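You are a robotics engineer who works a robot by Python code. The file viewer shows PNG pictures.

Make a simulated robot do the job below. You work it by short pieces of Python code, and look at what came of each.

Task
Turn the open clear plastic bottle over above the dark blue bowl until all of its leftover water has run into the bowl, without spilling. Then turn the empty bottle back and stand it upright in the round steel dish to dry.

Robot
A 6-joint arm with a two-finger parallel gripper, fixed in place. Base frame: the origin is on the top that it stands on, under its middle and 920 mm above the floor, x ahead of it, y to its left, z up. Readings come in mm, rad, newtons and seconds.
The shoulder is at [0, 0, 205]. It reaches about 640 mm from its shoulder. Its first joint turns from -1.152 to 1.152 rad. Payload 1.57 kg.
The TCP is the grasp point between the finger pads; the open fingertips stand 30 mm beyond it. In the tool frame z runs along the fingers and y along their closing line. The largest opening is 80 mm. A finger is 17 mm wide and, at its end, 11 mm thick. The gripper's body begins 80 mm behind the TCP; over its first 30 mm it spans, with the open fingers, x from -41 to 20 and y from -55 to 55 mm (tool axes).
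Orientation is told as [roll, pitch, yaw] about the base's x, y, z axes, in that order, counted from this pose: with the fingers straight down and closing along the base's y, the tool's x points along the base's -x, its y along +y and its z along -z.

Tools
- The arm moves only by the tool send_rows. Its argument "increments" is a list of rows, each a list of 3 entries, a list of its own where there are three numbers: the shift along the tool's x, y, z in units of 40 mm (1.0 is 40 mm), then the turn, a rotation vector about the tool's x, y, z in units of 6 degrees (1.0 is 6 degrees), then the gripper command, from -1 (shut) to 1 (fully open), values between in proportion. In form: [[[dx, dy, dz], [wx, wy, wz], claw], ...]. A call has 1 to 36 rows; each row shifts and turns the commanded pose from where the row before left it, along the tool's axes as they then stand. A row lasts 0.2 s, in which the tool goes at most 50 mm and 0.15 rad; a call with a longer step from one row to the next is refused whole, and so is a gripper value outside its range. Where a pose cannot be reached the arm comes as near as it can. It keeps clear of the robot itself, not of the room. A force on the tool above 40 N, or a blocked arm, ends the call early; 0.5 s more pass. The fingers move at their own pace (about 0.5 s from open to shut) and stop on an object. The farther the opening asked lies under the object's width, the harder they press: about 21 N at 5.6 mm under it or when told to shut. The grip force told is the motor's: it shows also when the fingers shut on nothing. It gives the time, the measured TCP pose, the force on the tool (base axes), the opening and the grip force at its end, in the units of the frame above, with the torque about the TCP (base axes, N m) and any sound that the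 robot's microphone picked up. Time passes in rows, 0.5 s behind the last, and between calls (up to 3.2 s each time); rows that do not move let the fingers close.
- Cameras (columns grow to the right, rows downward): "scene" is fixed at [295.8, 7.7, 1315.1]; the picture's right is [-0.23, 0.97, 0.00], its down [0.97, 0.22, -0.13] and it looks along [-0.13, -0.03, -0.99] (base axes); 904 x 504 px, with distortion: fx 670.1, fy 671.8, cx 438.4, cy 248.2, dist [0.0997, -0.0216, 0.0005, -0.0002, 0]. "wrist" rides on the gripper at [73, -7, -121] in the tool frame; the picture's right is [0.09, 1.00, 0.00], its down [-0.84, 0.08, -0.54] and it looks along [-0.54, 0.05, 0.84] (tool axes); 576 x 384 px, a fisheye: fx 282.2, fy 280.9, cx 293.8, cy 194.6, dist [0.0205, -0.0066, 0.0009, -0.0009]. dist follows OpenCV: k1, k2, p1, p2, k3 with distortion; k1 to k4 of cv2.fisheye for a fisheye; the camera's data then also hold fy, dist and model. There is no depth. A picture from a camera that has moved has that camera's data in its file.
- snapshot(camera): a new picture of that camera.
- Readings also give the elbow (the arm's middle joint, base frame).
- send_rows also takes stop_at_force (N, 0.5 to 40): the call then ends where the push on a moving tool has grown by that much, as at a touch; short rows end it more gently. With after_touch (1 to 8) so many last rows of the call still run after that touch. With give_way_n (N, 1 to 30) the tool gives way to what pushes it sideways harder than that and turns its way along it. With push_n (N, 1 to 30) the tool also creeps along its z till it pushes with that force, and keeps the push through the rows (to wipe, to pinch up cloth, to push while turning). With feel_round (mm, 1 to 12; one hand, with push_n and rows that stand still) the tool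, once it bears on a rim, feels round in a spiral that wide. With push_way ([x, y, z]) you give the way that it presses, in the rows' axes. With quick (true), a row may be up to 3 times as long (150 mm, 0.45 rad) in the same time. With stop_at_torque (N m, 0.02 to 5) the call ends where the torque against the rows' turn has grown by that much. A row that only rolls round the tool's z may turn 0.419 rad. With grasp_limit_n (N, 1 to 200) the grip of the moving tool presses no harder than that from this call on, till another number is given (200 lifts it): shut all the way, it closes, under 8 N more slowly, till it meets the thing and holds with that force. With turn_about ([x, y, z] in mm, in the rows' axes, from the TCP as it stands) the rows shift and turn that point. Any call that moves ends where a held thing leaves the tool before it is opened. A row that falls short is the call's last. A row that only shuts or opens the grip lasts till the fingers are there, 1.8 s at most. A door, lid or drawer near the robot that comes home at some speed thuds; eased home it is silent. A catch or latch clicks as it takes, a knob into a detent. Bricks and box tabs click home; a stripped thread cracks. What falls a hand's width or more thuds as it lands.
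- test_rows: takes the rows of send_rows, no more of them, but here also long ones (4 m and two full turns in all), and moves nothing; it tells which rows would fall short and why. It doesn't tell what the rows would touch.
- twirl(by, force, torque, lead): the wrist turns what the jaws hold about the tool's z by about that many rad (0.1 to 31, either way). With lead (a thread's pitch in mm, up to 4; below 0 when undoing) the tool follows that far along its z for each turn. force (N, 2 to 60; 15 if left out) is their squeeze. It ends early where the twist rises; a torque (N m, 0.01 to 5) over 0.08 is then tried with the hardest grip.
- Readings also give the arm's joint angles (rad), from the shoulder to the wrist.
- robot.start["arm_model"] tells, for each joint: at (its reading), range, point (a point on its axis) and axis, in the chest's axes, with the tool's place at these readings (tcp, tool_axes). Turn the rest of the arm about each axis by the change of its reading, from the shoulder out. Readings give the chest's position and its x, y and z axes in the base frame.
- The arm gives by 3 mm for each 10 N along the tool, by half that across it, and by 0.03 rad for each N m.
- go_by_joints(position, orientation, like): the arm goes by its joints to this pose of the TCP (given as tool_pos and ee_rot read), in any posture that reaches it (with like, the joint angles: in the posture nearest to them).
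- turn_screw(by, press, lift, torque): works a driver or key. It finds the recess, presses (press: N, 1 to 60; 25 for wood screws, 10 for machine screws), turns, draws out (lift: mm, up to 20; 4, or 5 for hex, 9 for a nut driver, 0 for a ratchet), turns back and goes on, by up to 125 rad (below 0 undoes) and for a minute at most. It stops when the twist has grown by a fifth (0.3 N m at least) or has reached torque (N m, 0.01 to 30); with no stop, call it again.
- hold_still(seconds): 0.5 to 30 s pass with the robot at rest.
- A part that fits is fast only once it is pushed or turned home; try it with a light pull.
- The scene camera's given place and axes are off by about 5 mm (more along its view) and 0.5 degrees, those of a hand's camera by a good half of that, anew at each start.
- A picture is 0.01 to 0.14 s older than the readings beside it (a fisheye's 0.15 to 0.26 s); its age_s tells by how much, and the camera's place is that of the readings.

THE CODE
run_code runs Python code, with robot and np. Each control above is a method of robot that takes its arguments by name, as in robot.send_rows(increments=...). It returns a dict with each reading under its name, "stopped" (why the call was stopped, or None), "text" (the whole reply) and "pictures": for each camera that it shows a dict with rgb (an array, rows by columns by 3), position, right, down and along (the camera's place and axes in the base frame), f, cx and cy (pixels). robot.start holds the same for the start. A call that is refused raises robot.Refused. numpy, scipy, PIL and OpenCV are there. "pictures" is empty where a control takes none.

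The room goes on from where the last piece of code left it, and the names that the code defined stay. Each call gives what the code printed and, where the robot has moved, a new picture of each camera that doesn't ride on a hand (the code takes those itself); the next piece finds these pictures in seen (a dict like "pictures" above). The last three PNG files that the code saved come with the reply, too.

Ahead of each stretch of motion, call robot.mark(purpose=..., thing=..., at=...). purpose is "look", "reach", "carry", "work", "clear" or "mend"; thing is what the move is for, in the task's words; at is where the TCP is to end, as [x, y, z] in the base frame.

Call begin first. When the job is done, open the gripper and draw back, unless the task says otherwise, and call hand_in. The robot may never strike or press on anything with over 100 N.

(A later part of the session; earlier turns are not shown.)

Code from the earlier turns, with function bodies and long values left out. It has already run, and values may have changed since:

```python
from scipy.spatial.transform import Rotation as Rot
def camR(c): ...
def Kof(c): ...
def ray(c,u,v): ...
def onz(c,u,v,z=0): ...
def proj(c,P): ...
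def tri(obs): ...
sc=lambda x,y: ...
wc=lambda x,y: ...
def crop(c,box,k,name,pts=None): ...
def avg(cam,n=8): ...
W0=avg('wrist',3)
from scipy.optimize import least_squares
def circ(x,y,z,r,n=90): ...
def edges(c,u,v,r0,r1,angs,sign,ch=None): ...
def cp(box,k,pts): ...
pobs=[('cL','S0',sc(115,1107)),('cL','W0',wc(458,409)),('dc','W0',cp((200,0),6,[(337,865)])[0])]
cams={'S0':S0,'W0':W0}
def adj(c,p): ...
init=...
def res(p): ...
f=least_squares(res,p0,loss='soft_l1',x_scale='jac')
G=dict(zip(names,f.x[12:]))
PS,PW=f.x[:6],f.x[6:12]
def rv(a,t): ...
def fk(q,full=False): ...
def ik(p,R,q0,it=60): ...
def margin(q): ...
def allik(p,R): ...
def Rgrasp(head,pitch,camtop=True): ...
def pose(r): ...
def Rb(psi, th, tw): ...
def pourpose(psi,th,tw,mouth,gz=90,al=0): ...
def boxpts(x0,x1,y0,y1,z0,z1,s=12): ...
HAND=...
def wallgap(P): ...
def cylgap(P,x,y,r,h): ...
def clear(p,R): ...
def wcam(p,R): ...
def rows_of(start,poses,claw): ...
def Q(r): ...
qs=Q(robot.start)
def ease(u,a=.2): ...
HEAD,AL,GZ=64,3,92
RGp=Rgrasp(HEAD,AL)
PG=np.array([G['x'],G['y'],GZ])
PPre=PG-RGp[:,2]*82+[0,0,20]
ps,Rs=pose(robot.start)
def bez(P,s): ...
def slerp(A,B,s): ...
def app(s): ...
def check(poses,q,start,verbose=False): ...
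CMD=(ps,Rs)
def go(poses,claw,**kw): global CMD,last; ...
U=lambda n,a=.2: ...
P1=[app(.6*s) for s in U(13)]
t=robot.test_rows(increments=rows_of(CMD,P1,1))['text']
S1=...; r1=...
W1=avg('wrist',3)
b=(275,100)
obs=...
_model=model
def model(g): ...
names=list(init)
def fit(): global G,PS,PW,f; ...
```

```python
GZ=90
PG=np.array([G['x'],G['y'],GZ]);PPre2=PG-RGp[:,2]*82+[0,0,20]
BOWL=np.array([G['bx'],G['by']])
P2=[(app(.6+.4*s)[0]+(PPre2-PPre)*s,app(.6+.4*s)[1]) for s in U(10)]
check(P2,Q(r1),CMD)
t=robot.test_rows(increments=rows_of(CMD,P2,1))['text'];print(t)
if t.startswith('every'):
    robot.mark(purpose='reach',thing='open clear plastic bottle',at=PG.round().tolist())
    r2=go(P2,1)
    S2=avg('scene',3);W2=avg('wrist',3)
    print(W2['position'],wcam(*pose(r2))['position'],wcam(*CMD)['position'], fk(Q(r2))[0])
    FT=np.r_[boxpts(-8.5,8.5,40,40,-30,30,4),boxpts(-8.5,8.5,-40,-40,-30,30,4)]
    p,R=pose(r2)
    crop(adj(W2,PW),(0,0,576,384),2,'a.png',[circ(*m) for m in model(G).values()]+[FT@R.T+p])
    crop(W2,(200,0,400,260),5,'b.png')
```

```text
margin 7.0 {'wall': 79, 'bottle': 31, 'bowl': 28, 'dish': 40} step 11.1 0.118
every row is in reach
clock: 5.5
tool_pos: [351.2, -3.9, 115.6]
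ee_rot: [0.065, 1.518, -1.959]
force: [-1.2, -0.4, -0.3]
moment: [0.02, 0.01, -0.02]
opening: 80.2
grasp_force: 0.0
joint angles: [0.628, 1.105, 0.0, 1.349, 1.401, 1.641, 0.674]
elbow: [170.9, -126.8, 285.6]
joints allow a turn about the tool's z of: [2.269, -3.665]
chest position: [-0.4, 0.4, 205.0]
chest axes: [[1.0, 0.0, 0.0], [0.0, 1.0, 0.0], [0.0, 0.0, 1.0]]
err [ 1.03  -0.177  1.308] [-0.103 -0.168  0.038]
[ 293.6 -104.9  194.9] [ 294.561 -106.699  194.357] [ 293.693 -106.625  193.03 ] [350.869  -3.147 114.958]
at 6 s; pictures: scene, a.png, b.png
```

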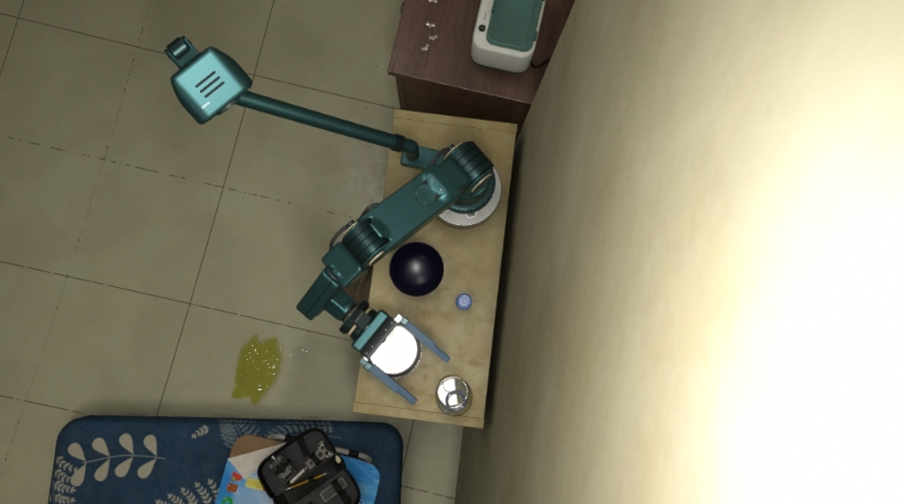

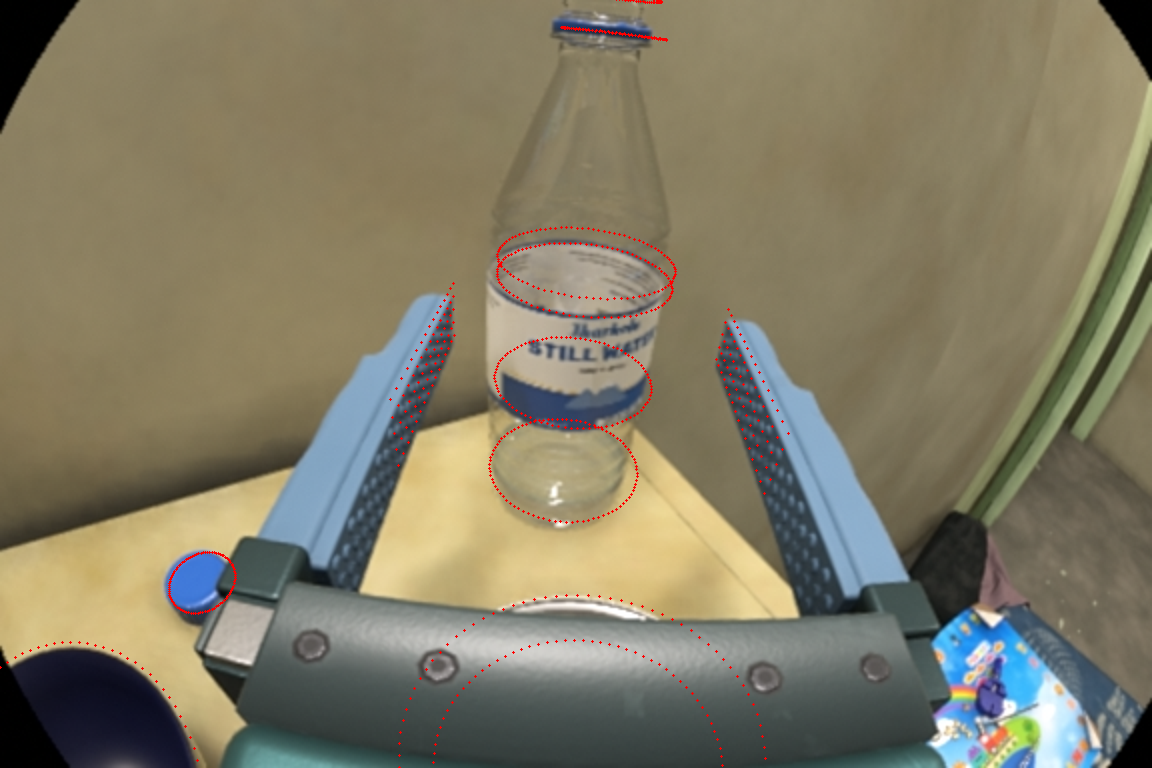

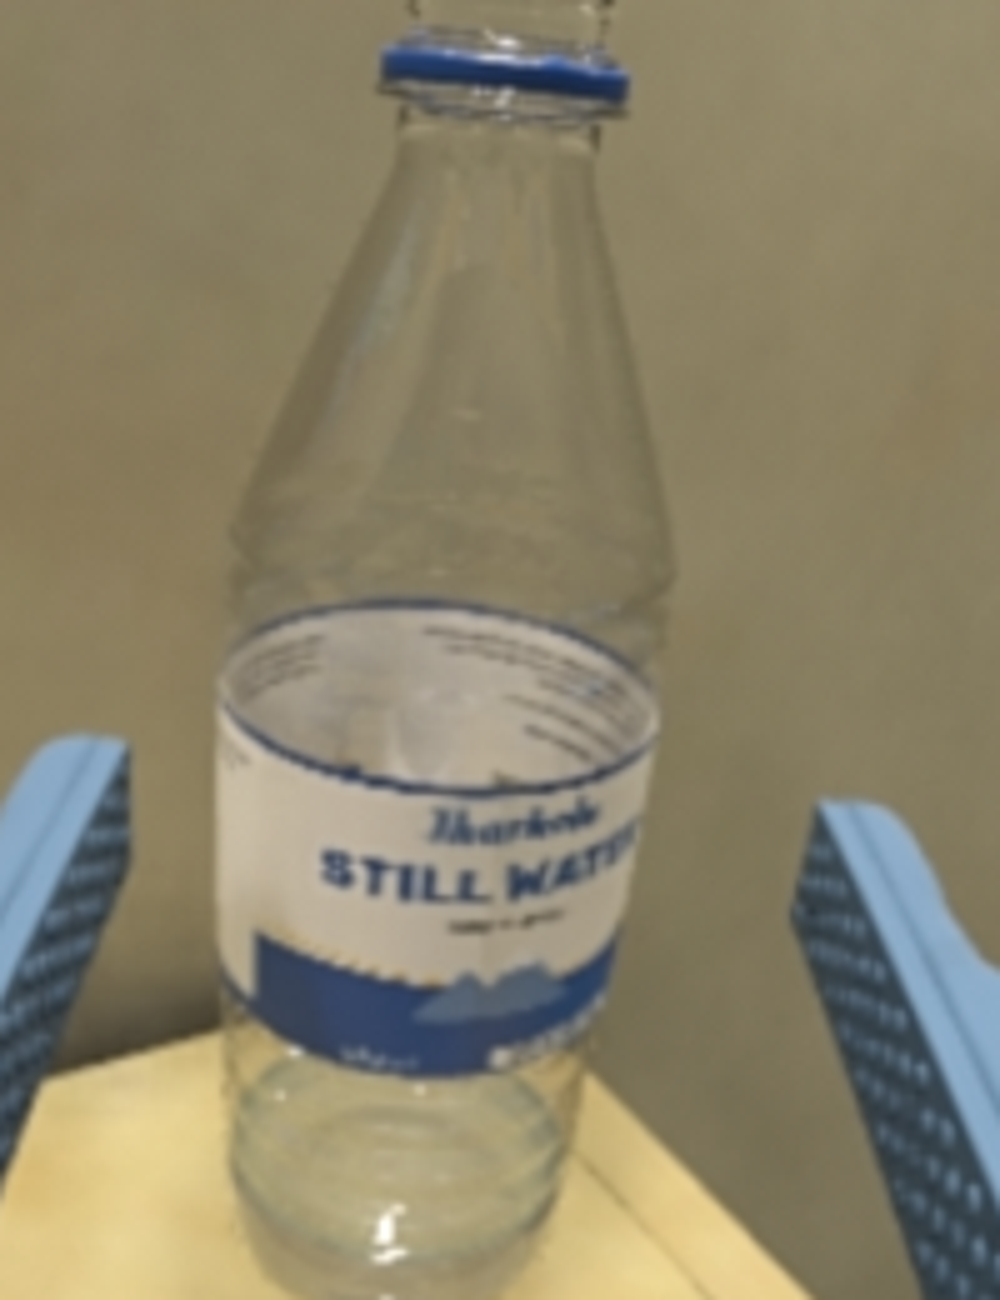

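```python
cams.update(W2=W2)
b=(200,0)
obs+=[('labtop','W2',cp(b,5,[(218,690),(260,637),(330,607),(400,599),(500,612),(600,652),(660,720),(620,768),(550,790),(470,795),(380,786),(290,757),(235,722)])),
 ('labbot','W2',cp(b,5,[(222,985),(262,1025),(340,1063),(440,1078),(520,1070),(580,1043)])),
 ('ring','W2',cp(b,5,[(381,64),(629,84)])),
 ('bowl','W2',cp((0,0),2,[(20,656),(75,647),(130,662),(170,705),(193,755)])),
 ('dishrim','W2',cp((0,0),2,[(500,611),(540,600),(580,597),(620,603),(655,616)])),
 ('water','W2',cp(b,5,[(232,1150),(260,1090),(270,1220),(330,1250),(400,1262),(480,1250),(545,1205),(565,1160),(530,1095)]))]
obs=[o for o in obs if not(o[0]=='ring' and o[1]=='W2') and o[0] not in('should',)]
pobs+=[('rc','W2',cp(b,5,[(505,72)])[0])]
init.update(wz=25,wr=31);names=list(init)
_m2=model
def model(g):
    m=_m2(g);m['water']=(g['x'],g['y'],g['wz'],g['wr']);return m
VK=['W0','W1','W2']
def camfix(p):
    cc={k:adj(c,p[:6] if k[0]=='S' else p[6:12]) for k,c in cams.items()}
    ex=p[12+len(names):].reshape(-1,6)
    for k,e in zip(VK,ex):cc[k]=adj(cc[k],e)
    return cc,ex
def cres(c,m,pts):
    Q_=proj(c,circ(*m,n=180));T=np.roll(Q_,-1,0)-np.roll(Q_,1,0);T/=np.linalg.norm(T,axis=1)[:,None]
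    i=np.argmin(((pts[:,None]-Q_[None])**2).sum(2),1);d=pts-Q_[i];return d[:,0]*T[i,1]-d[:,1]*T[i,0]
def res2(p):
    g=dict(zip(names,p[12:]));M=model(g);r=[];cc,ex=camfix(p)
    for n,k,pts in obs:
        e=cres(cc[k],M[n],pts)
        if n=='dishfloor' and k[0]=='S': e=e-e.mean()
        r+=list(e/(.5 if n!='cap' else 1.5))
    PP=dict(cL=(g['Lx'],g['Ly'],0),dc=(g['dx'],g['dy'],2),rc=(g['x'],g['y'],g['rz']))
    for n,k,uv in pobs: r+=list((proj(cc[k],PP[n])[0]-uv)/.5)
    r+=list(p[:3]/[4,4,8])+list(p[3:6]/.007)+list(p[6:9]/2)+list(p[9:12]/.004)+list((ex/[1,1,1,.003,.003,.003]).ravel())
    r+=[(g['cz']-13)/3,(g['botr']-g['R']+1)/1,(g['shz']-125)/15,(g['wr']-g['R']+1.5)/1]
    return np.array(r)
f=least_squares(res2,np.r_[PS,PW,[G.get(n,init[n]) for n in names],np.zeros(18)],loss='soft_l1',x_scale='jac')
sd=np.sqrt(np.diag(np.linalg.pinv(f.jac.T@f.jac)));G=dict(zip(names,f.x[12:]));PS,PW=f.x[:6],f.x[6:12]
print(PS,PW,np.std(f.fun));print(', '.join(f'{n} {v:.1f}±{s:.1f}' for n,v,s in zip(names,f.x[12:],sd[12:])))
cc,ex=camfix(f.x);print(ex)
ca=adj(W2,PW);cb=cc['W2']
toread=lambda P:ca['position']+camR(ca)@camR(cb).T@(np.array(P)-cb['position'])
print('bottle in reading frame',toread([G['x'],G['y'],90]), 'tool',RGp.T@(toread([G['x'],G['y'],90])-pose(r2)[0]))
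p,R=pose(r2)
crop(cb,(0,0,576,384),2,'a.png',[circ(*m) for m in model(G).values()])
print('tips',proj(ca,np.array([[5,-40,30],[-5,-40,30],[5,40,30],[-5,40,30]])@R.T+p),cp(b,5,[(127,738),(132,860),(817,800),(790,915)]))
crop(adj(S2,PS),(350,300,490,430),7,'b.png',[circ(*m) for m in model(G).values()]+[FT@R.T+p])
```

```text
[-0.688 -2.963 -1.553 -0.002  0.009 -0.007] [ 0.156 -0.547  2.878 -0.005  0.001 -0.005] 1.3451063315877474
bx 176.3±0.8, by -51.5±0.8, bz 45.1±1.5, br 51.8±0.3, dx 334.3±1.1, dy -61.2±1.3, dfr 47.9±0.3, drz 20.6±1.1, drr 56.2±0.4, baser 73.8±0.5, x 384.7±1.4, y 68.0±1.3, rz 194.9±1.1, rr 17.0±0.2, cx 212.9±1.2, cy 50.8±1.2, cz 9.3±4.3, cr 15.7±0.5, ltz 105.6±1.1, lbz 57.3±1.3, R 33.0±0.2, shz 125.0±15.0, botr 34.9±1.0, Lx 463.1±2.3, Ly -107.7±1.8, H 206.8±1.1, mr 13.8±0.4, wz 12.6±1.5, wr 30.6±0.3
[[-1.059 -0.15   0.28   0.004  0.002  0.   ]
 [-0.183 -0.397  0.466 -0.004 -0.001 -0.008]
 [ 2.929  0.415 -0.294 -0.002  0.     0.001]]
bottle in reading frame [382.297  69.936  90.27 ] tool [-21.108  -4.418  81.212]
tips [[226.159 147.439]
 [226.45  162.769]
 [362.844 159.485]
 [359.368 174.148]] [[225.  147.2]
 [226.  171.6]
 [363.  159.6]
 [357.6 182.6]]
at 6 s; pictures: a.png, b.png
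```

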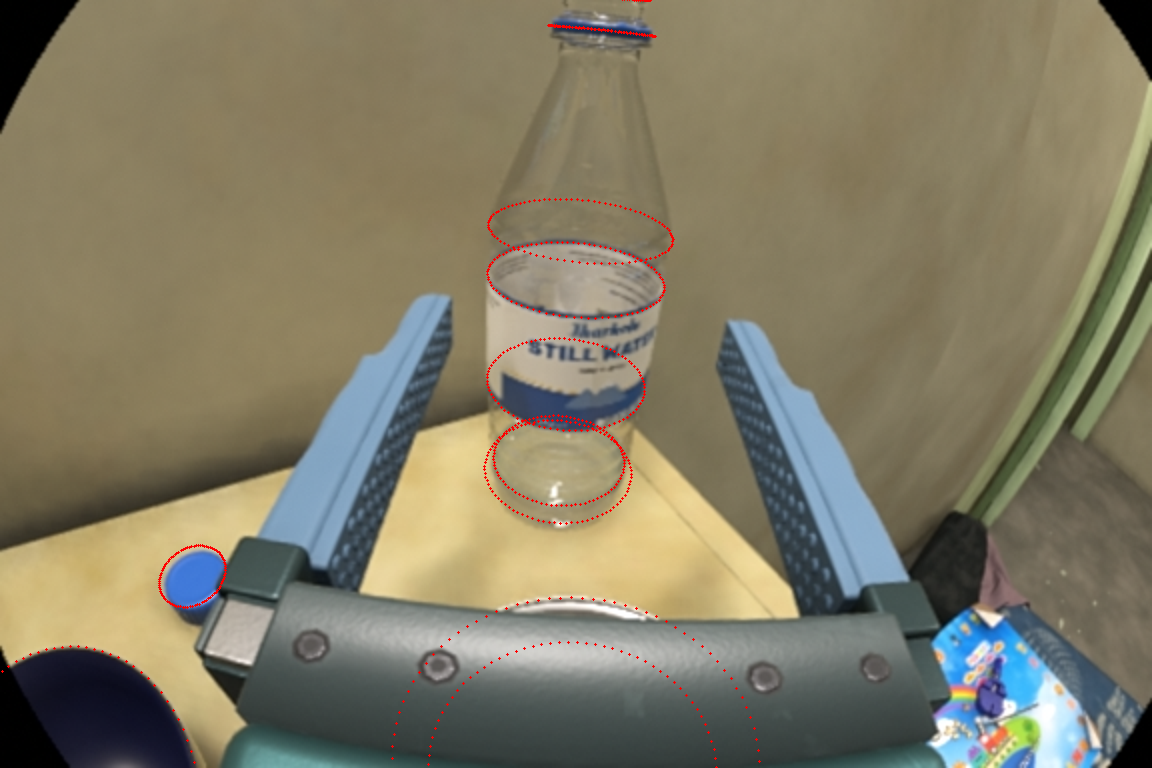

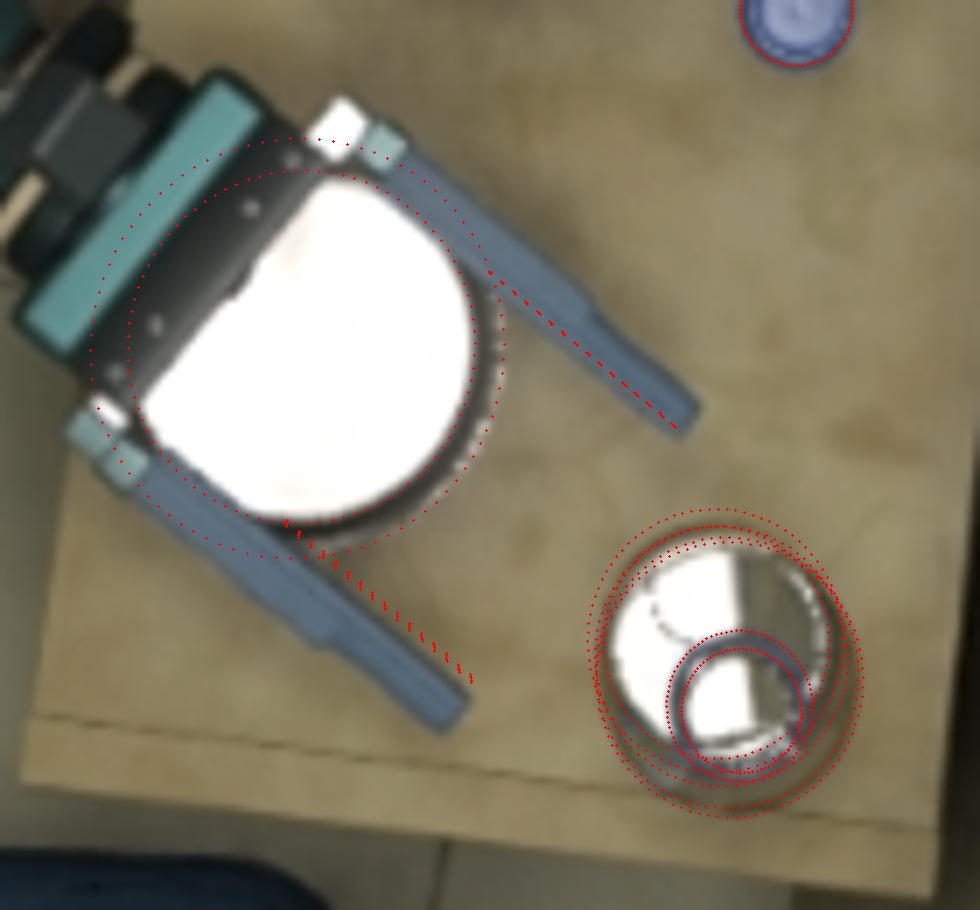

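```python
PGc=CMD[0]+toread([G['x'],G['y'],90])-pose(r2)[0]+RGp[:,2]*1.0+RGp[:,1]*.3
print(PGc)
P3=[(bez([CMD[0],PGc-RGp[:,2]*55+[0,0,3],PGc],s),RGp) for s in U(9,.3)]
check(P3,Q(r2),CMD)
robot.mark(purpose='reach',thing='open clear plastic bottle',at=PGc.round().tolist())
r3=go(P3,1)
S3=avg('scene',3);W3=avg('wrist',3)
crop(W3,(0,0,576,384),2,'a.png');crop(S3,(380,320,500,440),7,'b.png')
```

```text
[381.974  70.879  88.91 ]
margin 21.2 {'wall': 8, 'bottle': 3, 'bowl': 23, 'dish': 15} step 14.7 0.0
clock: 7.7
tool_pos: [381.5, 71.0, 89.1]
ee_rot: [0.08, 1.518, -1.943]
force: [-0.4, 0.2, 0.2]
moment: [-0.01, 0.02, 0.0]
opening: 80.2
grasp_force: 0.0
joint angles: [0.398, 1.178, 0.0, 1.368, 1.588, 1.497, 0.592]
elbow: [200.8, -86.8, 270.1]
joints allow a turn about the tool's z of: [2.269, -3.491]
chest position: [-0.4, 0.4, 205.0]
chest axes: [[1.0, 0.0, 0.0], [0.0, 1.0, 0.0], [0.0, 0.0, 1.0]]
err [-0.474  0.121  0.19 ] [-0.12  -0.211  0.097]
at 8 s; pictures: scene, a.png, b.png
```

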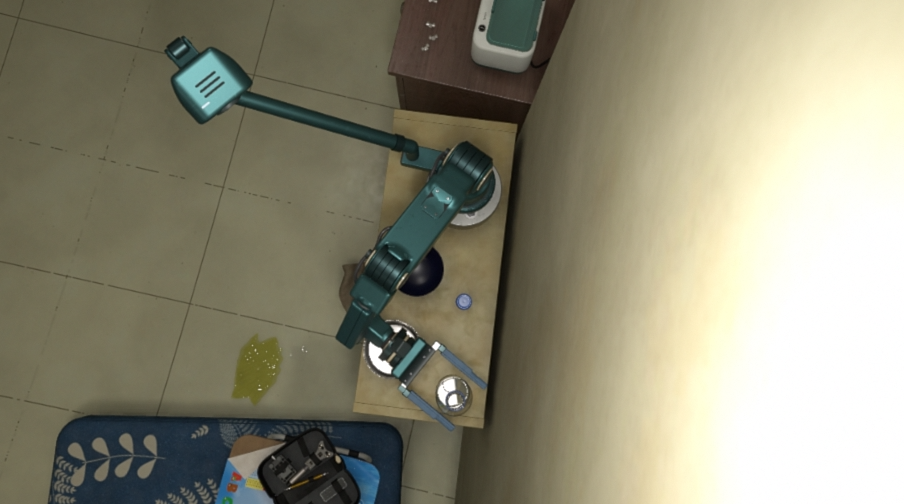

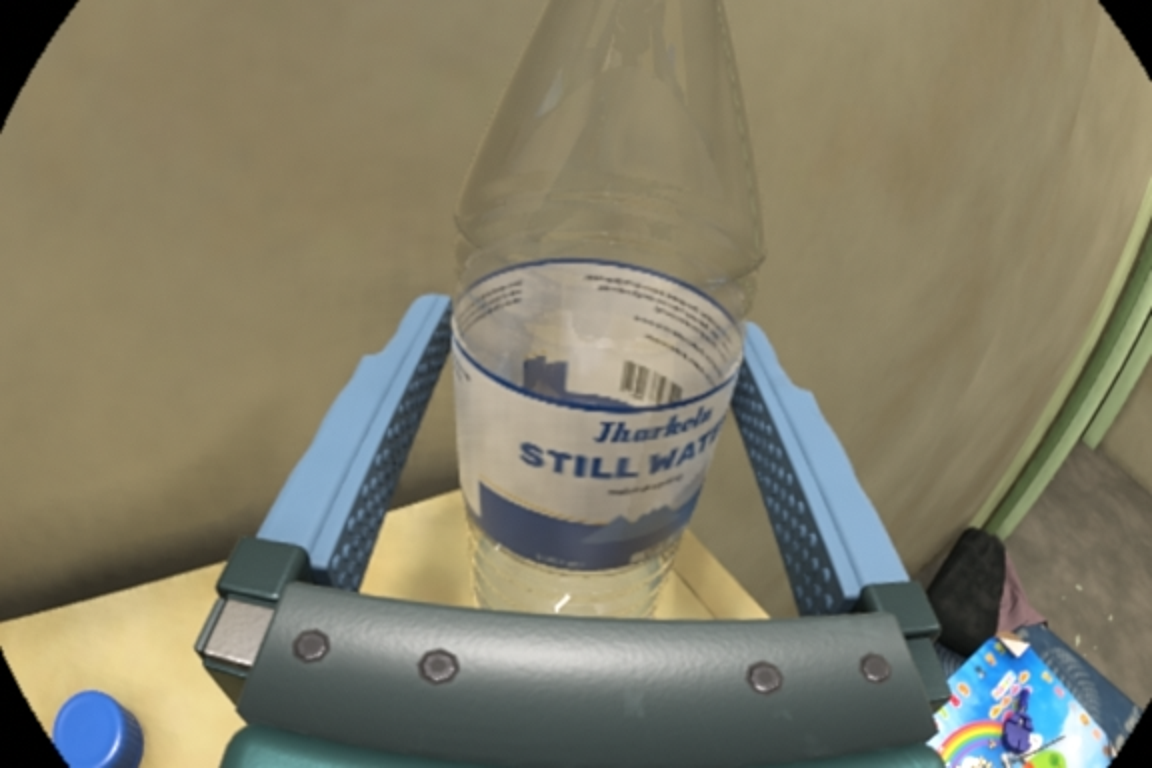

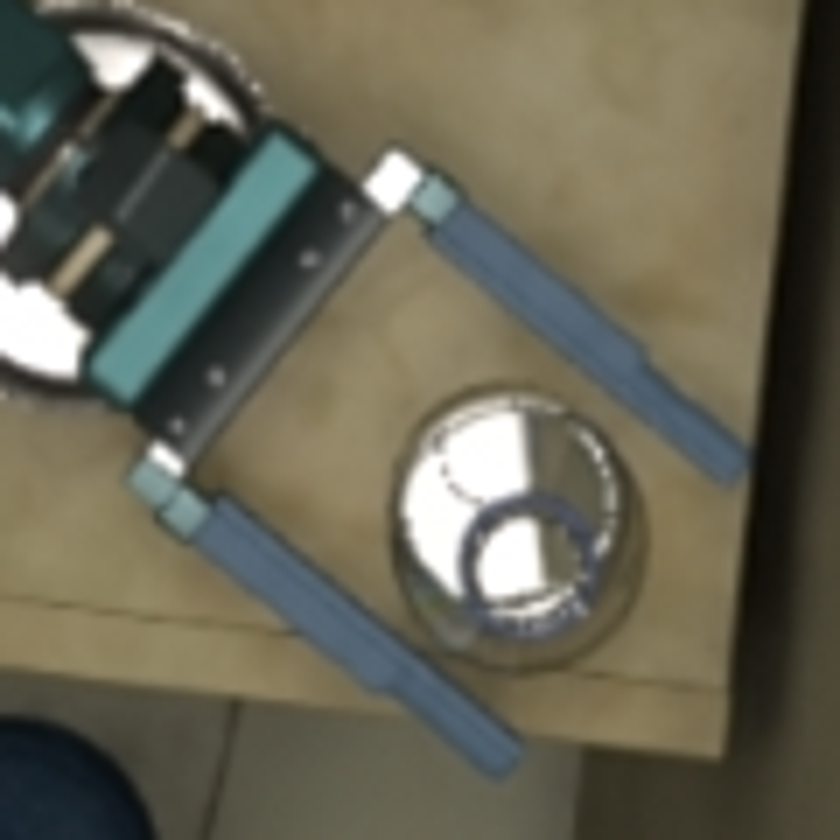

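```python
LT=cp((0,0),2,[(452,325),(470,290),(510,268),(570,259),(630,266),(690,289),(730,322),(744,355),(725,387),(690,403),(630,411),(570,405),(510,386),(470,359)])
c3=adj(W3,PW)
ff=least_squares(lambda v:np.r_[cres(c3,v,LT),(v[3]-33)*3],[382,70,105,33]);print(ff.x)
p3,R3=pose(r3)
off=R3.T@(np.array([*ff.x[:2],p3[2]])-p3);print(off)
dy=float(np.clip(off[1],-3,3))
robot.mark(purpose='reach',thing='open clear plastic bottle',at=(CMD[0]+RGp[:,1]*dy).round().tolist())
T=(CMD[0]+RGp[:,1]*dy,RGp)
r4=go([T]*6,[0.85,-1,-1,-1,-1,-1],grasp_limit_n=13)
S4=avg('scene',3);W4=avg('wrist',3)
crop(W4,(0,0,576,384),2,'a.png');crop(S4,(380,320,500,440),7,'b.png')
```

```text
[383.072  68.137 106.89   33.   ]
[-0.111  2.665 -1.885]
clock: 9.6
tool_pos: [384.4, 69.8, 89.5]
ee_rot: [0.08, 1.516, -1.945]
force: [0.0, 1.1, 0.7]
mean force: [0.06, 0.08, 0.08]
moment: [-0.05, 0.01, 0.01]
opening: 61.2
grasp_force: 11.4
joint angles: [0.398, 1.183, 0.0, 1.347, 1.587, 1.497, 0.607]
elbow: [202.1, -84.3, 270.0]
joints allow a turn about the tool's z of: [2.269, -3.491]
chest position: [-0.4, 0.4, 205.0]
chest axes: [[1.0, 0.0, 0.0], [0.0, 1.0, 0.0], [0.0, 0.0, 1.0]]
err [0.031 0.089 0.59 ] [-0.226 -0.169 -0.017]
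at 10 s; pictures: scene, a.png, b.png
```

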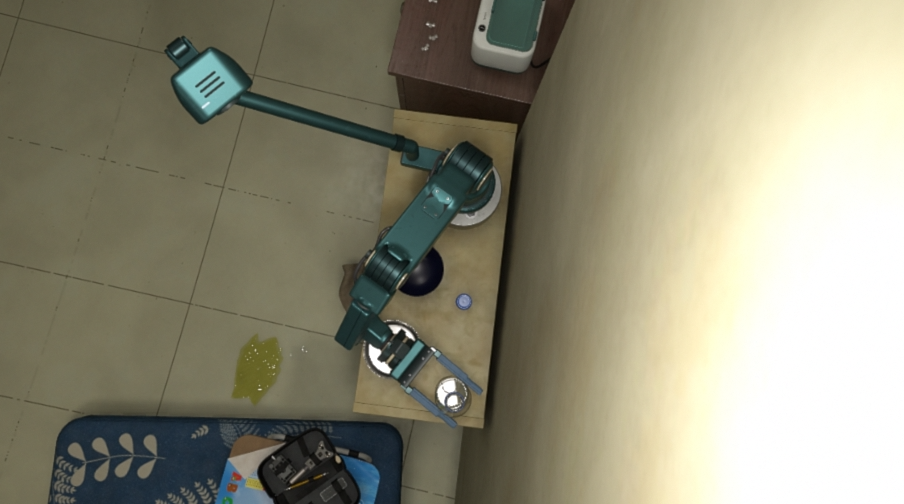

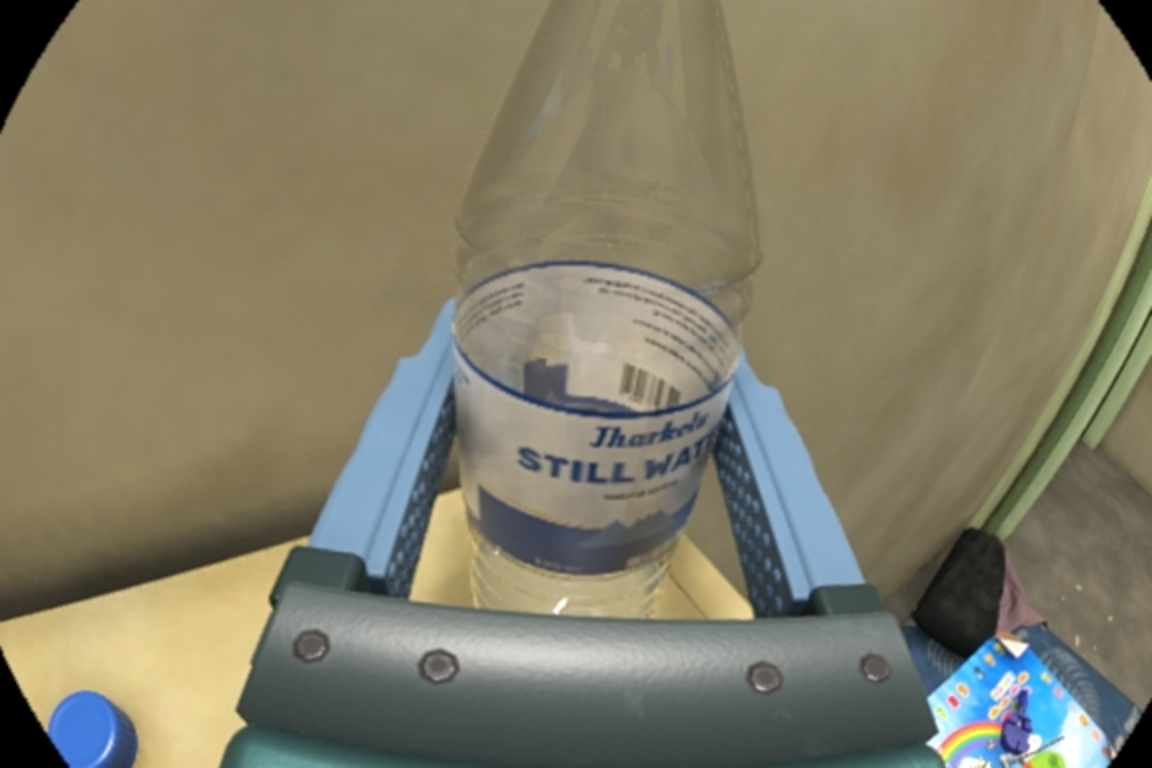

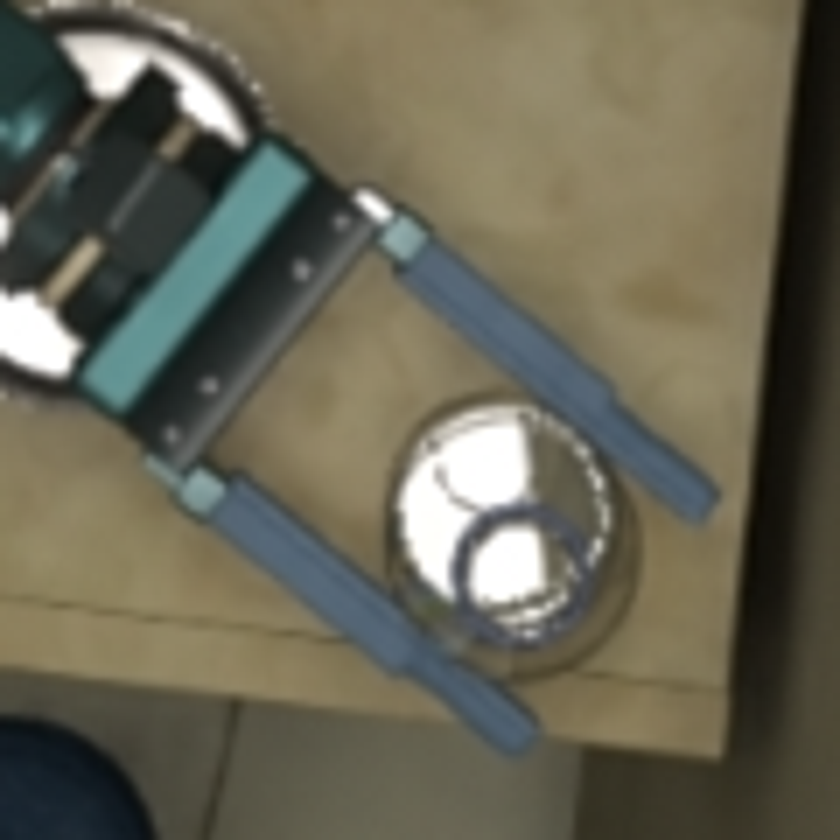

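```python
pg,Rg=pose(r4);BOWL=np.array([G['bx'],G['by']]);DISH=np.array([G['dx'],G['dy']])
HB=207.5
UPt=RGp.T@np.array([0,0,1.]);BOTt=RGp.T@np.array([0,0,-pg[2]])+[0,0,-2.5];MOt=BOTt+UPt*HB
prof=lambda h:np.interp(h,[0,127,186,190,196,197,208],[33,33,14,17,17,14,14])
BP=np.concatenate([circ(0,0,h,prof(h),24) for h in np.linspace(0,HB,30)])@RGp+BOTt
HANDc=np.r_[boxpts(-9,9,31,45,-80,30),boxpts(-9,9,-45,-31,-80,30),HAND[2*len(boxpts(-9,9,40,54,-80,30)):]]
def clear(p,R):
    o={}
    for n,A in(('h',HANDc),('b',BP)):
        P=A@R.T+p;o.update({n+'wall':round(wallgap(P)),n+'bowl':round(cylgap(P,*BOWL,53,48)),n+'dish':round(cylgap(P,*DISH,57,22)),n+'z':round(P[:,2].min()),n+'base':round(cylgap(P,0,0,75,250))})
    return o
from scipy.interpolate import PchipInterpolator as PC
PSI=115;DB=np.array([np.cos(np.radians(PSI-90)),np.sin(np.radians(PSI-90)),0])
twf=PC([0,75,180],[PSI-HEAD,56,56])
def Rth(th): return Rb(PSI,th,float(twf(th)))@rv([0,1,0],-np.radians(AL))
mzf=PC([60,75,90,100,115,135,170],[172,126,91,80,74,70,68]);mof=PC([60,75,90,110,135,170],[24,17,14,13,6,0])
def pourP(th):
    R=Rth(th);m=np.array([*BOWL,float(mzf(th))])+DB*float(mof(th));return m-R@MOt,R
pA=CMD[0].copy();pB=pourP(75)[0]
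thf=PC([0,.12,.5,1],[0,1,31,75])
PA=[(bez([pA,pA+[-2,-6,45],pB+[25,12,22],pB],s),Rth(float(thf(s)))) for s in U(18)]
check(PA,Q(r4),CMD,True)
print()
check([pourP(t) for t in (80,85,90,95,100,105,110,120,130,140,150,160,165,168)],ik(*PA[-1],Q(r4))[0],PA[-1],True)
print(robot.test_rows(increments=rows_of(CMD,PA+[pourP(t) for t in np.linspace(81,168,16)],-1))['text'])
```

```text
[384.  70.  90.] [ -5.  85.  31.   4. 146.   2.] {'hwall': 12, 'hbowl': 139, 'hdish': 69, 'hz': 44, 'hbase': 270, 'bwall': 32, 'bbowl': 156, 'bdish': 50, 'bz': 1, 'bbase': 285}
[384.  69.  94.] [ -6.  85.  31.   3. 150.  -1.] {'hwall': 12, 'hbowl': 139, 'hdish': 72, 'hz': 48, 'hbase': 270, 'bwall': 33, 'bbowl': 156, 'bdish': 50, 'bz': 4, 'bbase': 284}
[383.  67.  99.] [ -6.  84.  31.   3. 151.  -2.] {'hwall': 14, 'hbowl': 139, 'hdish': 75, 'hz': 54, 'hbase': 268, 'bwall': 34, 'bbowl': 154, 'bdish': 48, 'bz': 10, 'bbase': 282}
[380.  64. 105.] [ -5.  83.  31.   3. 151.  -2.] {'hwall': 16, 'hbowl': 137, 'hdish': 78, 'hz': 61, 'hbase': 265, 'bwall': 36, 'bbowl': 151, 'bdish': 46, 'bz': 15, 'bbase': 278}
[375.  60. 110.] [ -5.  82.  31.   3. 150.  -3.] {'hwall': 20, 'hbowl': 133, 'hdish': 78, 'hz': 70, 'hbase': 260, 'bwall': 38, 'bbowl': 149, 'bdish': 45, 'bz': 18, 'bbase': 271}
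[369.  56. 114.] [ -5.  80.  31.   4. 147.  -4.] {'hwall': 24, 'hbowl': 128, 'hdish': 75, 'hz': 80, 'hbase': 255, 'bwall': 39, 'bbowl': 146, 'bdish': 45, 'bz': 20, 'bbase': 262}
[363.  51. 116.] [ -4.  78.  31.   5. 143.  -6.] {'hwall': 28, 'hbowl': 122, 'hdish': 71, 'hz': 89, 'hbase': 249, 'bwall': 40, 'bbowl': 142, 'bdish': 45, 'bz': 21, 'bbase': 246}
[356.  45. 117.] [ -4.  75.  31.   7. 139.  -8.] {'hwall': 32, 'hbowl': 114, 'hdish': 66, 'hz': 86, 'hbase': 243, 'bwall': 42, 'bbowl': 135, 'bdish': 45, 'bz': 22, 'bbase': 226}
[348.  40. 116.] [ -3.  73.  31.   8. 136.  -9.] {'hwall': 37, 'hbowl': 105, 'hdish': 60, 'hz': 81, 'hbase': 237, 'bwall': 44, 'bbowl': 125, 'bdish': 44, 'bz': 24, 'bbase': 208}
[340.  34. 115.] [ -2.  72.  31.  10. 133. -10.] {'hwall': 42, 'hbowl': 96, 'hdish': 55, 'hz': 77, 'hbase': 232, 'bwall': 47, 'bbowl': 114, 'bdish': 42, 'bz': 25, 'bbase': 191}
[331.  28. 113.] [ -1.  70.  31.  12. 129. -12.] {'hwall': 47, 'hbowl': 87, 'hdish': 50, 'hz': 71, 'hbase': 226, 'bwall': 49, 'bbowl': 102, 'bdish': 39, 'bz': 27, 'bbase': 175}
[323.  22. 110.] [  0.  69.  31.  14. 126. -13.] {'hwall': 51, 'hbowl': 79, 'hdish': 44, 'hz': 66, 'hbase': 221, 'bwall': 52, 'bbowl': 90, 'bdish': 37, 'bz': 28, 'bbase': 160}
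[315.  17. 107.] [  2.  67.  31.  17. 122. -14.] {'hwall': 55, 'hbowl': 71, 'hdish': 38, 'hz': 60, 'hbase': 216, 'bwall': 55, 'bbowl': 77, 'bdish': 36, 'bz': 30, 'bbase': 146}
[308.  13. 103.] [  4.  69.  25.  20. 122. -15.] {'hwall': 59, 'hbowl': 65, 'hdish': 32, 'hz': 54, 'hbase': 209, 'bwall': 57, 'bbowl': 65, 'bdish': 35, 'bz': 33, 'bbase': 134}
[301.   9.  99.] [  5.  66.  28.  23. 117. -18.] {'hwall': 62, 'hbowl': 61, 'hdish': 27, 'hz': 49, 'hbase': 200, 'bwall': 59, 'bbowl': 54, 'bdish': 34, 'bz': 36, 'bbase': 124}
[297.   6.  96.] [  7.  59.  44.  22. 106. -24.] {'hwall': 64, 'hbowl': 60, 'hdish': 24, 'hz': 46, 'hbase': 189, 'bwall': 60, 'bbowl': 46, 'bdish': 34, 'bz': 38, 'bbase': 117}
[295.   5.  94.] [  7.  55.  51.  23. 102. -28.] {'hwall': 65, 'hbowl': 59, 'hdish': 21, 'hz': 43, 'hbase': 183, 'bwall': 61, 'bbowl': 41, 'bdish': 34, 'bz': 40, 'bbase': 114}
[294.   5.  93.] [  8.  54.  53.  23. 100. -29.] {'hwall': 65, 'hbowl': 59, 'hdish': 21, 'hz': 43, 'hbase': 181, 'bwall': 61, 'bbowl': 40, 'bdish': 34, 'bz': 41, 'bbase': 113}
margin -36.0 {'hwall': 12, 'hbowl': 59, 'hdish': 21, 'hz': 43, 'hbase': 181, 'bwall': 32, 'bbowl': 40, 'bdish': 34, 'bz': 1, 'bbase': 113} step 10.3 1.78

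[295.   5.  90.] [ 10.  98. -47.  46. 146.   4.] {'hwall': 64, 'hbowl': 64, 'hdish': 17, 'hz': 39, 'hbase': 174, 'bwall': 60, 'bbowl': 33, 'bdish': 35, 'bz': 44, 'bbase': 112}
[296.   6.  88.] [ 12. 101. -55.  50. 146.   5.] {'hwall': 64, 'hbowl': 68, 'hdish': 16, 'hz': 38, 'hbase': 168, 'bwall': 60, 'bbowl': 27, 'bdish': 36, 'bz': 50, 'bbase': 112}
[295.   6.  89.] [ 14. 103. -61.  55. 145.   7.] {'hwall': 64, 'hbowl': 72, 'hdish': 17, 'hz': 39, 'hbase': 162, 'bwall': 60, 'bbowl': 23, 'bdish': 39, 'bz': 58, 'bbase': 111}
[295.   5.  93.] [ 16. 105. -67.  60. 145.   8.] {'hwall': 64, 'hbowl': 75, 'hdish': 20, 'hz': 42, 'hbase': 156, 'bwall': 60, 'bbowl': 20, 'bdish': 42, 'bz': 59, 'bbase': 111}
[294.   5.  98.] [ 19. 107. -73.  66. 144.  10.] {'hwall': 65, 'hbowl': 78, 'hdish': 26, 'hz': 48, 'hbase': 151, 'bwall': 61, 'bbowl': 18, 'bdish': 46, 'bz': 62, 'bbase': 110}
[292.   4. 106.] [ 21. 108. -78.  71. 142.  11.] {'hwall': 66, 'hbowl': 80, 'hdish': 33, 'hz': 55, 'hbase': 145, 'bwall': 62, 'bbowl': 16, 'bdish': 50, 'bz': 64, 'bbase': 110}
[289.   2. 114.] [ 25. 109. -83.  77. 141.  13.] {'hwall': 67, 'hbowl': 83, 'hdish': 42, 'hz': 64, 'hbase': 140, 'bwall': 64, 'bbowl': 14, 'bdish': 55, 'bz': 62, 'bbase': 109}
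[279.  -2. 130.] [ 32. 111. -91.  88. 136.  14.] {'hwall': 71, 'hbowl': 87, 'hdish': 61, 'hz': 83, 'hbase': 129, 'bwall': 69, 'bbowl': 13, 'bdish': 67, 'bz': 61, 'bbase': 107}
[266.  -8. 145.] [ 41. 114. -98.  98. 131.  13.] {'hwall': 76, 'hbowl': 90, 'hdish': 80, 'hz': 102, 'hbase': 115, 'bwall': 77, 'bbowl': 12, 'bdish': 79, 'bz': 60, 'bbase': 103}
[250. -15. 159.] [  50.  117. -104.  107.  124.    9.] {'hwall': 82, 'hbowl': 85, 'hdish': 99, 'hz': 121, 'hbase': 95, 'bwall': 86, 'bbowl': 13, 'bdish': 89, 'bz': 61, 'bbase': 100}
[234. -23. 170.] [  59.  122. -107.  115.  119.    3.] {'hwall': 88, 'hbowl': 79, 'hdish': 117, 'hz': 118, 'hbase': 79, 'bwall': 96, 'bbowl': 14, 'bdish': 93, 'bz': 62, 'bbase': 98}
[215. -32. 179.] [  67.  127. -109.  122.  114.   -5.] {'hwall': 95, 'hbowl': 73, 'hdish': 134, 'hz': 107, 'hbase': 65, 'bwall': 107, 'bbowl': 15, 'bdish': 96, 'bz': 63, 'bbase': 96}
[206. -36. 182.] [  71.  130. -109.  126.  113.   -9.] {'hwall': 99, 'hbowl': 70, 'hdish': 142, 'hz': 101, 'hbase': 59, 'bwall': 112, 'bbowl': 16, 'bdish': 97, 'bz': 64, 'bbase': 93}
[200. -39. 183.] [  74.  132. -108.  128.  112.  -12.] {'hwall': 101, 'hbowl': 68, 'hdish': 146, 'hz': 98, 'hbase': 55, 'bwall': 116, 'bbowl': 17, 'bdish': 98, 'bz': 65, 'bbase': 90}
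margin -110.5 {'hwall': 64, 'hbowl': 64, 'hdish': 16, 'hz': 38, 'hbase': 55, 'bwall': 60, 'bbowl': 12, 'bdish': 35, 'bz': 44, 'bbase': 90} step 21.9 0.175
would fall short: row 1, 2, 3, 4, 5, 6, 7, 8, 9, 10, 11, 12, 13, 14, 15, 16, 17, 18, 19, 20, 21, 22, 23, 24 (row 1: joint 3 at its end (1 is at the shoulder); short by 1.0 mm and 1.326 rad; another posture of the arm reaches the last pose)
at 10 s; pictures: scene
```

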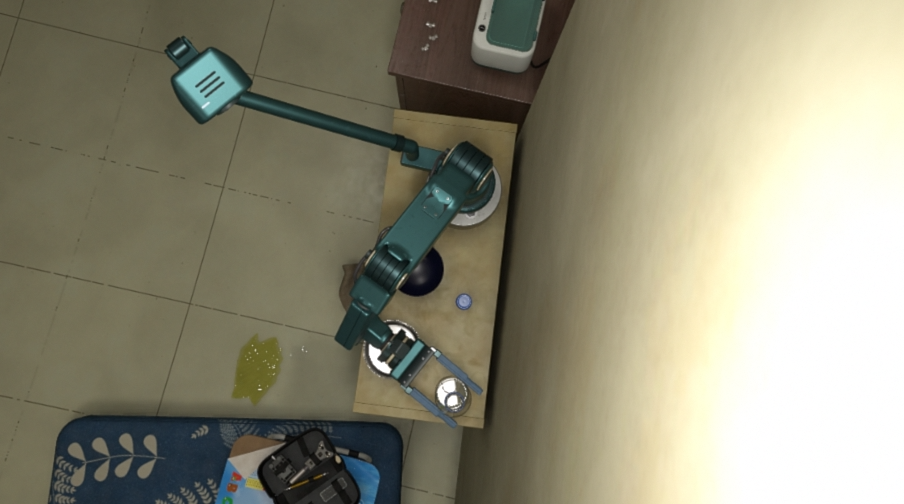

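```python
psf=PC([60,75,112,140,170],[88,88,88,98,113]);twf=PC([60,112,170],[38,38,44])
def Rth(th): return Rb(float(psf(th)),th,float(twf(th)))@rv([0,1,0],-np.radians(AL))
def pourP(th):
    R=Rth(th);a=np.radians(psf(th)-90);m=np.array([*BOWL,float(mzf(th))])+np.array([np.cos(a),np.sin(a),0])*float(mof(th));return m-R@MOt,R
pB,RB=pourP(75)
sf=PC([0,.12,.5,1],[0,.015,.42,1])
PA=[(bez([pA,pA+[-2,-8,50],pB+[25,30,28],pB],s),slerp(RGp,RB,float(sf(s)))) for s in U(20)]
check(PA,Q(r4),CMD,True)
print([round(np.degrees(np.arccos((R@UPt)[2]))) for p,R in PA])
check([pourP(t) for t in (80,85,90,95,100,105,110,120,130,140,150,160,165,168)],ik(*PA[-1],Q(r4))[0],PA[-1],True)
print(robot.test_rows(increments=rows_of(CMD,PA+[pourP(t) for t in np.linspace(81,168,16)],-1))['text'])
```

```text
[384.  70.  90.] [23. 68. 77. 91. 86. 35.] {'hwall': 15, 'hbowl': 43, 'hdish': 22, 'hz': 44, 'hbase': 204, 'bwall': 34, 'bbowl': 153, 'bdish': 48, 'bz': 1, 'bbase': 281}
[384.  69.  93.] [23. 67. 78. 91. 86. 35.] {'hwall': 16, 'hbowl': 43, 'hdish': 25, 'hz': 47, 'hbase': 204, 'bwall': 34, 'bbowl': 152, 'bdish': 47, 'bz': 4, 'bbase': 281}
[383.  67.  98.] [23. 66. 78. 90. 86. 36.] {'hwall': 17, 'hbowl': 44, 'hdish': 30, 'hz': 52, 'hbase': 204, 'bwall': 36, 'bbowl': 151, 'bdish': 45, 'bz': 9, 'bbase': 280}
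[381.  63. 105.] [24. 65. 78. 89. 87. 36.] {'hwall': 21, 'hbowl': 46, 'hdish': 36, 'hz': 58, 'hbase': 204, 'bwall': 39, 'bbowl': 148, 'bdish': 41, 'bz': 15, 'bbase': 277}
[379.  58. 110.] [25. 64. 77. 87. 88. 36.] {'hwall': 26, 'hbowl': 51, 'hdish': 40, 'hz': 62, 'hbase': 204, 'bwall': 43, 'bbowl': 144, 'bdish': 34, 'bz': 19, 'bbase': 272}
[375.  51. 115.] [26. 64. 73. 84. 90. 35.] {'hwall': 34, 'hbowl': 62, 'hdish': 43, 'hz': 65, 'hbase': 204, 'bwall': 48, 'bbowl': 141, 'bdish': 26, 'bz': 22, 'bbase': 266}
[371.  43. 118.] [26. 64. 69. 80. 92. 33.] {'hwall': 43, 'hbowl': 66, 'hdish': 46, 'hz': 68, 'hbase': 206, 'bwall': 54, 'bbowl': 137, 'bdish': 19, 'bz': 23, 'bbase': 258}
[366.  35. 120.] [27. 65. 63. 76. 95. 30.] {'hwall': 54, 'hbowl': 73, 'hdish': 49, 'hz': 71, 'hbase': 208, 'bwall': 60, 'bbowl': 133, 'bdish': 14, 'bz': 25, 'bbase': 244}
[360.  26. 121.] [28. 66. 58. 72. 98. 28.] {'hwall': 66, 'hbowl': 82, 'hdish': 50, 'hz': 72, 'hbase': 212, 'bwall': 67, 'bbowl': 128, 'bdish': 12, 'bz': 26, 'bbase': 226}
[354.  16. 121.] [ 28.  66.  53.  69. 101.  24.] {'hwall': 79, 'hbowl': 85, 'hdish': 51, 'hz': 73, 'hbase': 206, 'bwall': 74, 'bbowl': 122, 'bdish': 10, 'bz': 28, 'bbase': 210}
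[348.   6. 120.] [ 29.  67.  49.  66. 104.  21.] {'hwall': 92, 'hbowl': 87, 'hdish': 52, 'hz': 74, 'hbase': 200, 'bwall': 81, 'bbowl': 113, 'bdish': 9, 'bz': 29, 'bbase': 194}
[342.  -4. 118.] [ 29.  68.  46.  63. 106.  17.] {'hwall': 98, 'hbowl': 89, 'hdish': 53, 'hz': 74, 'hbase': 196, 'bwall': 89, 'bbowl': 104, 'bdish': 9, 'bz': 31, 'bbase': 180}
[336. -14. 115.] [ 30.  68.  43.  59. 108.  12.] {'hwall': 104, 'hbowl': 84, 'hdish': 47, 'hz': 68, 'hbase': 192, 'bwall': 99, 'bbowl': 93, 'bdish': 10, 'bz': 32, 'bbase': 166}
[329. -23. 112.] [ 30.  68.  41.  56. 109.   7.] {'hwall': 109, 'hbowl': 75, 'hdish': 41, 'hz': 63, 'hbase': 189, 'bwall': 108, 'bbowl': 82, 'bdish': 12, 'bz': 34, 'bbase': 153}
[323. -32. 108.] [ 30.  67.  40.  52. 109.   1.] {'hwall': 114, 'hbowl': 67, 'hdish': 35, 'hz': 57, 'hbase': 187, 'bwall': 119, 'bbowl': 71, 'bdish': 13, 'bz': 35, 'bbase': 142}
[317. -41. 104.] [ 30.  66.  41.  49. 109.  -6.] {'hwall': 119, 'hbowl': 61, 'hdish': 29, 'hz': 51, 'hbase': 186, 'bwall': 129, 'bbowl': 60, 'bdish': 15, 'bz': 37, 'bbase': 133}
[313. -47. 100.] [ 30.  65.  43.  45. 107. -13.] {'hwall': 123, 'hbowl': 57, 'hdish': 24, 'hz': 46, 'hbase': 186, 'bwall': 136, 'bbowl': 51, 'bdish': 16, 'bz': 38, 'bbase': 127}
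[309. -51.  97.] [ 30.  63.  45.  43. 105. -18.] {'hwall': 126, 'hbowl': 57, 'hdish': 20, 'hz': 42, 'hbase': 184, 'bwall': 140, 'bbowl': 44, 'bdish': 18, 'bz': 40, 'bbase': 123}
[308. -53.  95.] [ 30.  62.  47.  42. 104. -21.] {'hwall': 127, 'hbowl': 56, 'hdish': 18, 'hz': 40, 'hbase': 182, 'bwall': 143, 'bbowl': 41, 'bdish': 18, 'bz': 40, 'bbase': 121}
[307. -54.  94.] [ 30.  62.  47.  41. 104. -21.] {'hwall': 128, 'hbowl': 57, 'hdish': 17, 'hz': 39, 'hbase': 182, 'bwall': 144, 'bbowl': 39, 'bdish': 18, 'bz': 40, 'bbase': 121}
margin 5.8 {'hwall': 15, 'hbowl': 43, 'hdish': 17, 'hz': 39, 'hbase': 182, 'bwall': 34, 'bbowl': 39, 'bdish': 9, 'bz': 1, 'bbase': 121} step 12.0 0.138
[0, 0, 0, 1, 4, 8, 14, 20, 27, 33, 38, 43, 49, 54, 59, 65, 69, 72, 74, 75]
[308. -54.  91.] [ 31.  59.  53.  42.  99. -28.] {'hwall': 128, 'hbowl': 62, 'hdish': 14, 'hz': 36, 'hbase': 175, 'bwall': 144, 'bbowl': 33, 'bdish': 22, 'bz': 44, 'bbase': 120}
[309. -54.  89.] [ 32.  57.  59.  43.  95. -35.] {'hwall': 127, 'hbowl': 67, 'hdish': 12, 'hz': 34, 'hbase': 169, 'bwall': 144, 'bbowl': 27, 'bdish': 28, 'bz': 49, 'bbase': 120}
[308. -54.  89.] [ 33.  54.  64.  45.  91. -41.] {'hwall': 127, 'hbowl': 71, 'hdish': 13, 'hz': 35, 'hbase': 163, 'bwall': 144, 'bbowl': 22, 'bdish': 36, 'bz': 58, 'bbase': 120}
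[308. -54.  93.] [ 34.  52.  69.  46.  88. -47.] {'hwall': 127, 'hbowl': 74, 'hdish': 17, 'hz': 39, 'hbase': 158, 'bwall': 144, 'bbowl': 20, 'bdish': 37, 'bz': 59, 'bbase': 119}
[306. -54.  99.] [ 35.  49.  74.  48.  86. -53.] {'hwall': 126, 'hbowl': 77, 'hdish': 22, 'hz': 44, 'hbase': 152, 'bwall': 144, 'bbowl': 18, 'bdish': 40, 'bz': 62, 'bbase': 118}
[304. -54. 106.] [ 37.  46.  78.  50.  84. -59.] {'hwall': 126, 'hbowl': 79, 'hdish': 30, 'hz': 52, 'hbase': 146, 'bwall': 143, 'bbowl': 16, 'bdish': 45, 'bz': 64, 'bbase': 117}
[301. -54. 114.] [ 38.  43.  82.  53.  83. -66.] {'hwall': 125, 'hbowl': 82, 'hdish': 39, 'hz': 61, 'hbase': 141, 'bwall': 143, 'bbowl': 14, 'bdish': 50, 'bz': 62, 'bbase': 116}
[290. -51. 130.] [ 42.  38.  90.  56.  83. -79.] {'hwall': 121, 'hbowl': 81, 'hdish': 58, 'hz': 80, 'hbase': 130, 'bwall': 140, 'bbowl': 13, 'bdish': 62, 'bz': 61, 'bbase': 112}
[275. -44. 145.] [ 44.  35.  96.  59.  85. -93.] {'hwall': 113, 'hbowl': 78, 'hdish': 77, 'hz': 99, 'hbase': 122, 'bwall': 133, 'bbowl': 12, 'bdish': 74, 'bz': 60, 'bbase': 106}
[257. -38. 159.] [  48.   33.  101.   60.   89. -106.] {'hwall': 106, 'hbowl': 76, 'hdish': 97, 'hz': 112, 'hbase': 111, 'bwall': 125, 'bbowl': 13, 'bdish': 85, 'bz': 61, 'bbase': 102}
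[238. -36. 170.] [  52.   33.  104.   60.   94. -120.] {'hwall': 103, 'hbowl': 73, 'hdish': 115, 'hz': 107, 'hbase': 92, 'bwall': 118, 'bbowl': 14, 'bdish': 92, 'bz': 62, 'bbase': 99}
[217. -37. 179.] [  56.   36.  106.   58.  100. -132.] {'hwall': 103, 'hbowl': 69, 'hdish': 133, 'hz': 100, 'hbase': 77, 'bwall': 116, 'bbowl': 15, 'bdish': 96, 'bz': 63, 'bbase': 96}
[207. -39. 182.] [  57.   38.  105.   57.  104. -139.] {'hwall': 105, 'hbowl': 67, 'hdish': 141, 'hz': 97, 'hbase': 72, 'bwall': 117, 'bbowl': 16, 'bdish': 97, 'bz': 64, 'bbase': 95}
[200. -40. 183.] [  58.   39.  105.   56.  106. -142.] {'hwall': 106, 'hbowl': 66, 'hdish': 146, 'hz': 94, 'hbase': 70, 'bwall': 118, 'bbowl': 17, 'bdish': 97, 'bz': 65, 'bbase': 90}
margin 5.9 {'hwall': 103, 'hbowl': 62, 'hdish': 12, 'hz': 34, 'hbase': 70, 'bwall': 116, 'bbowl': 12, 'bdish': 22, 'bz': 44, 'bbase': 90} step 22.9 0.188
every row is in reach
at 10 s; pictures: scene
```

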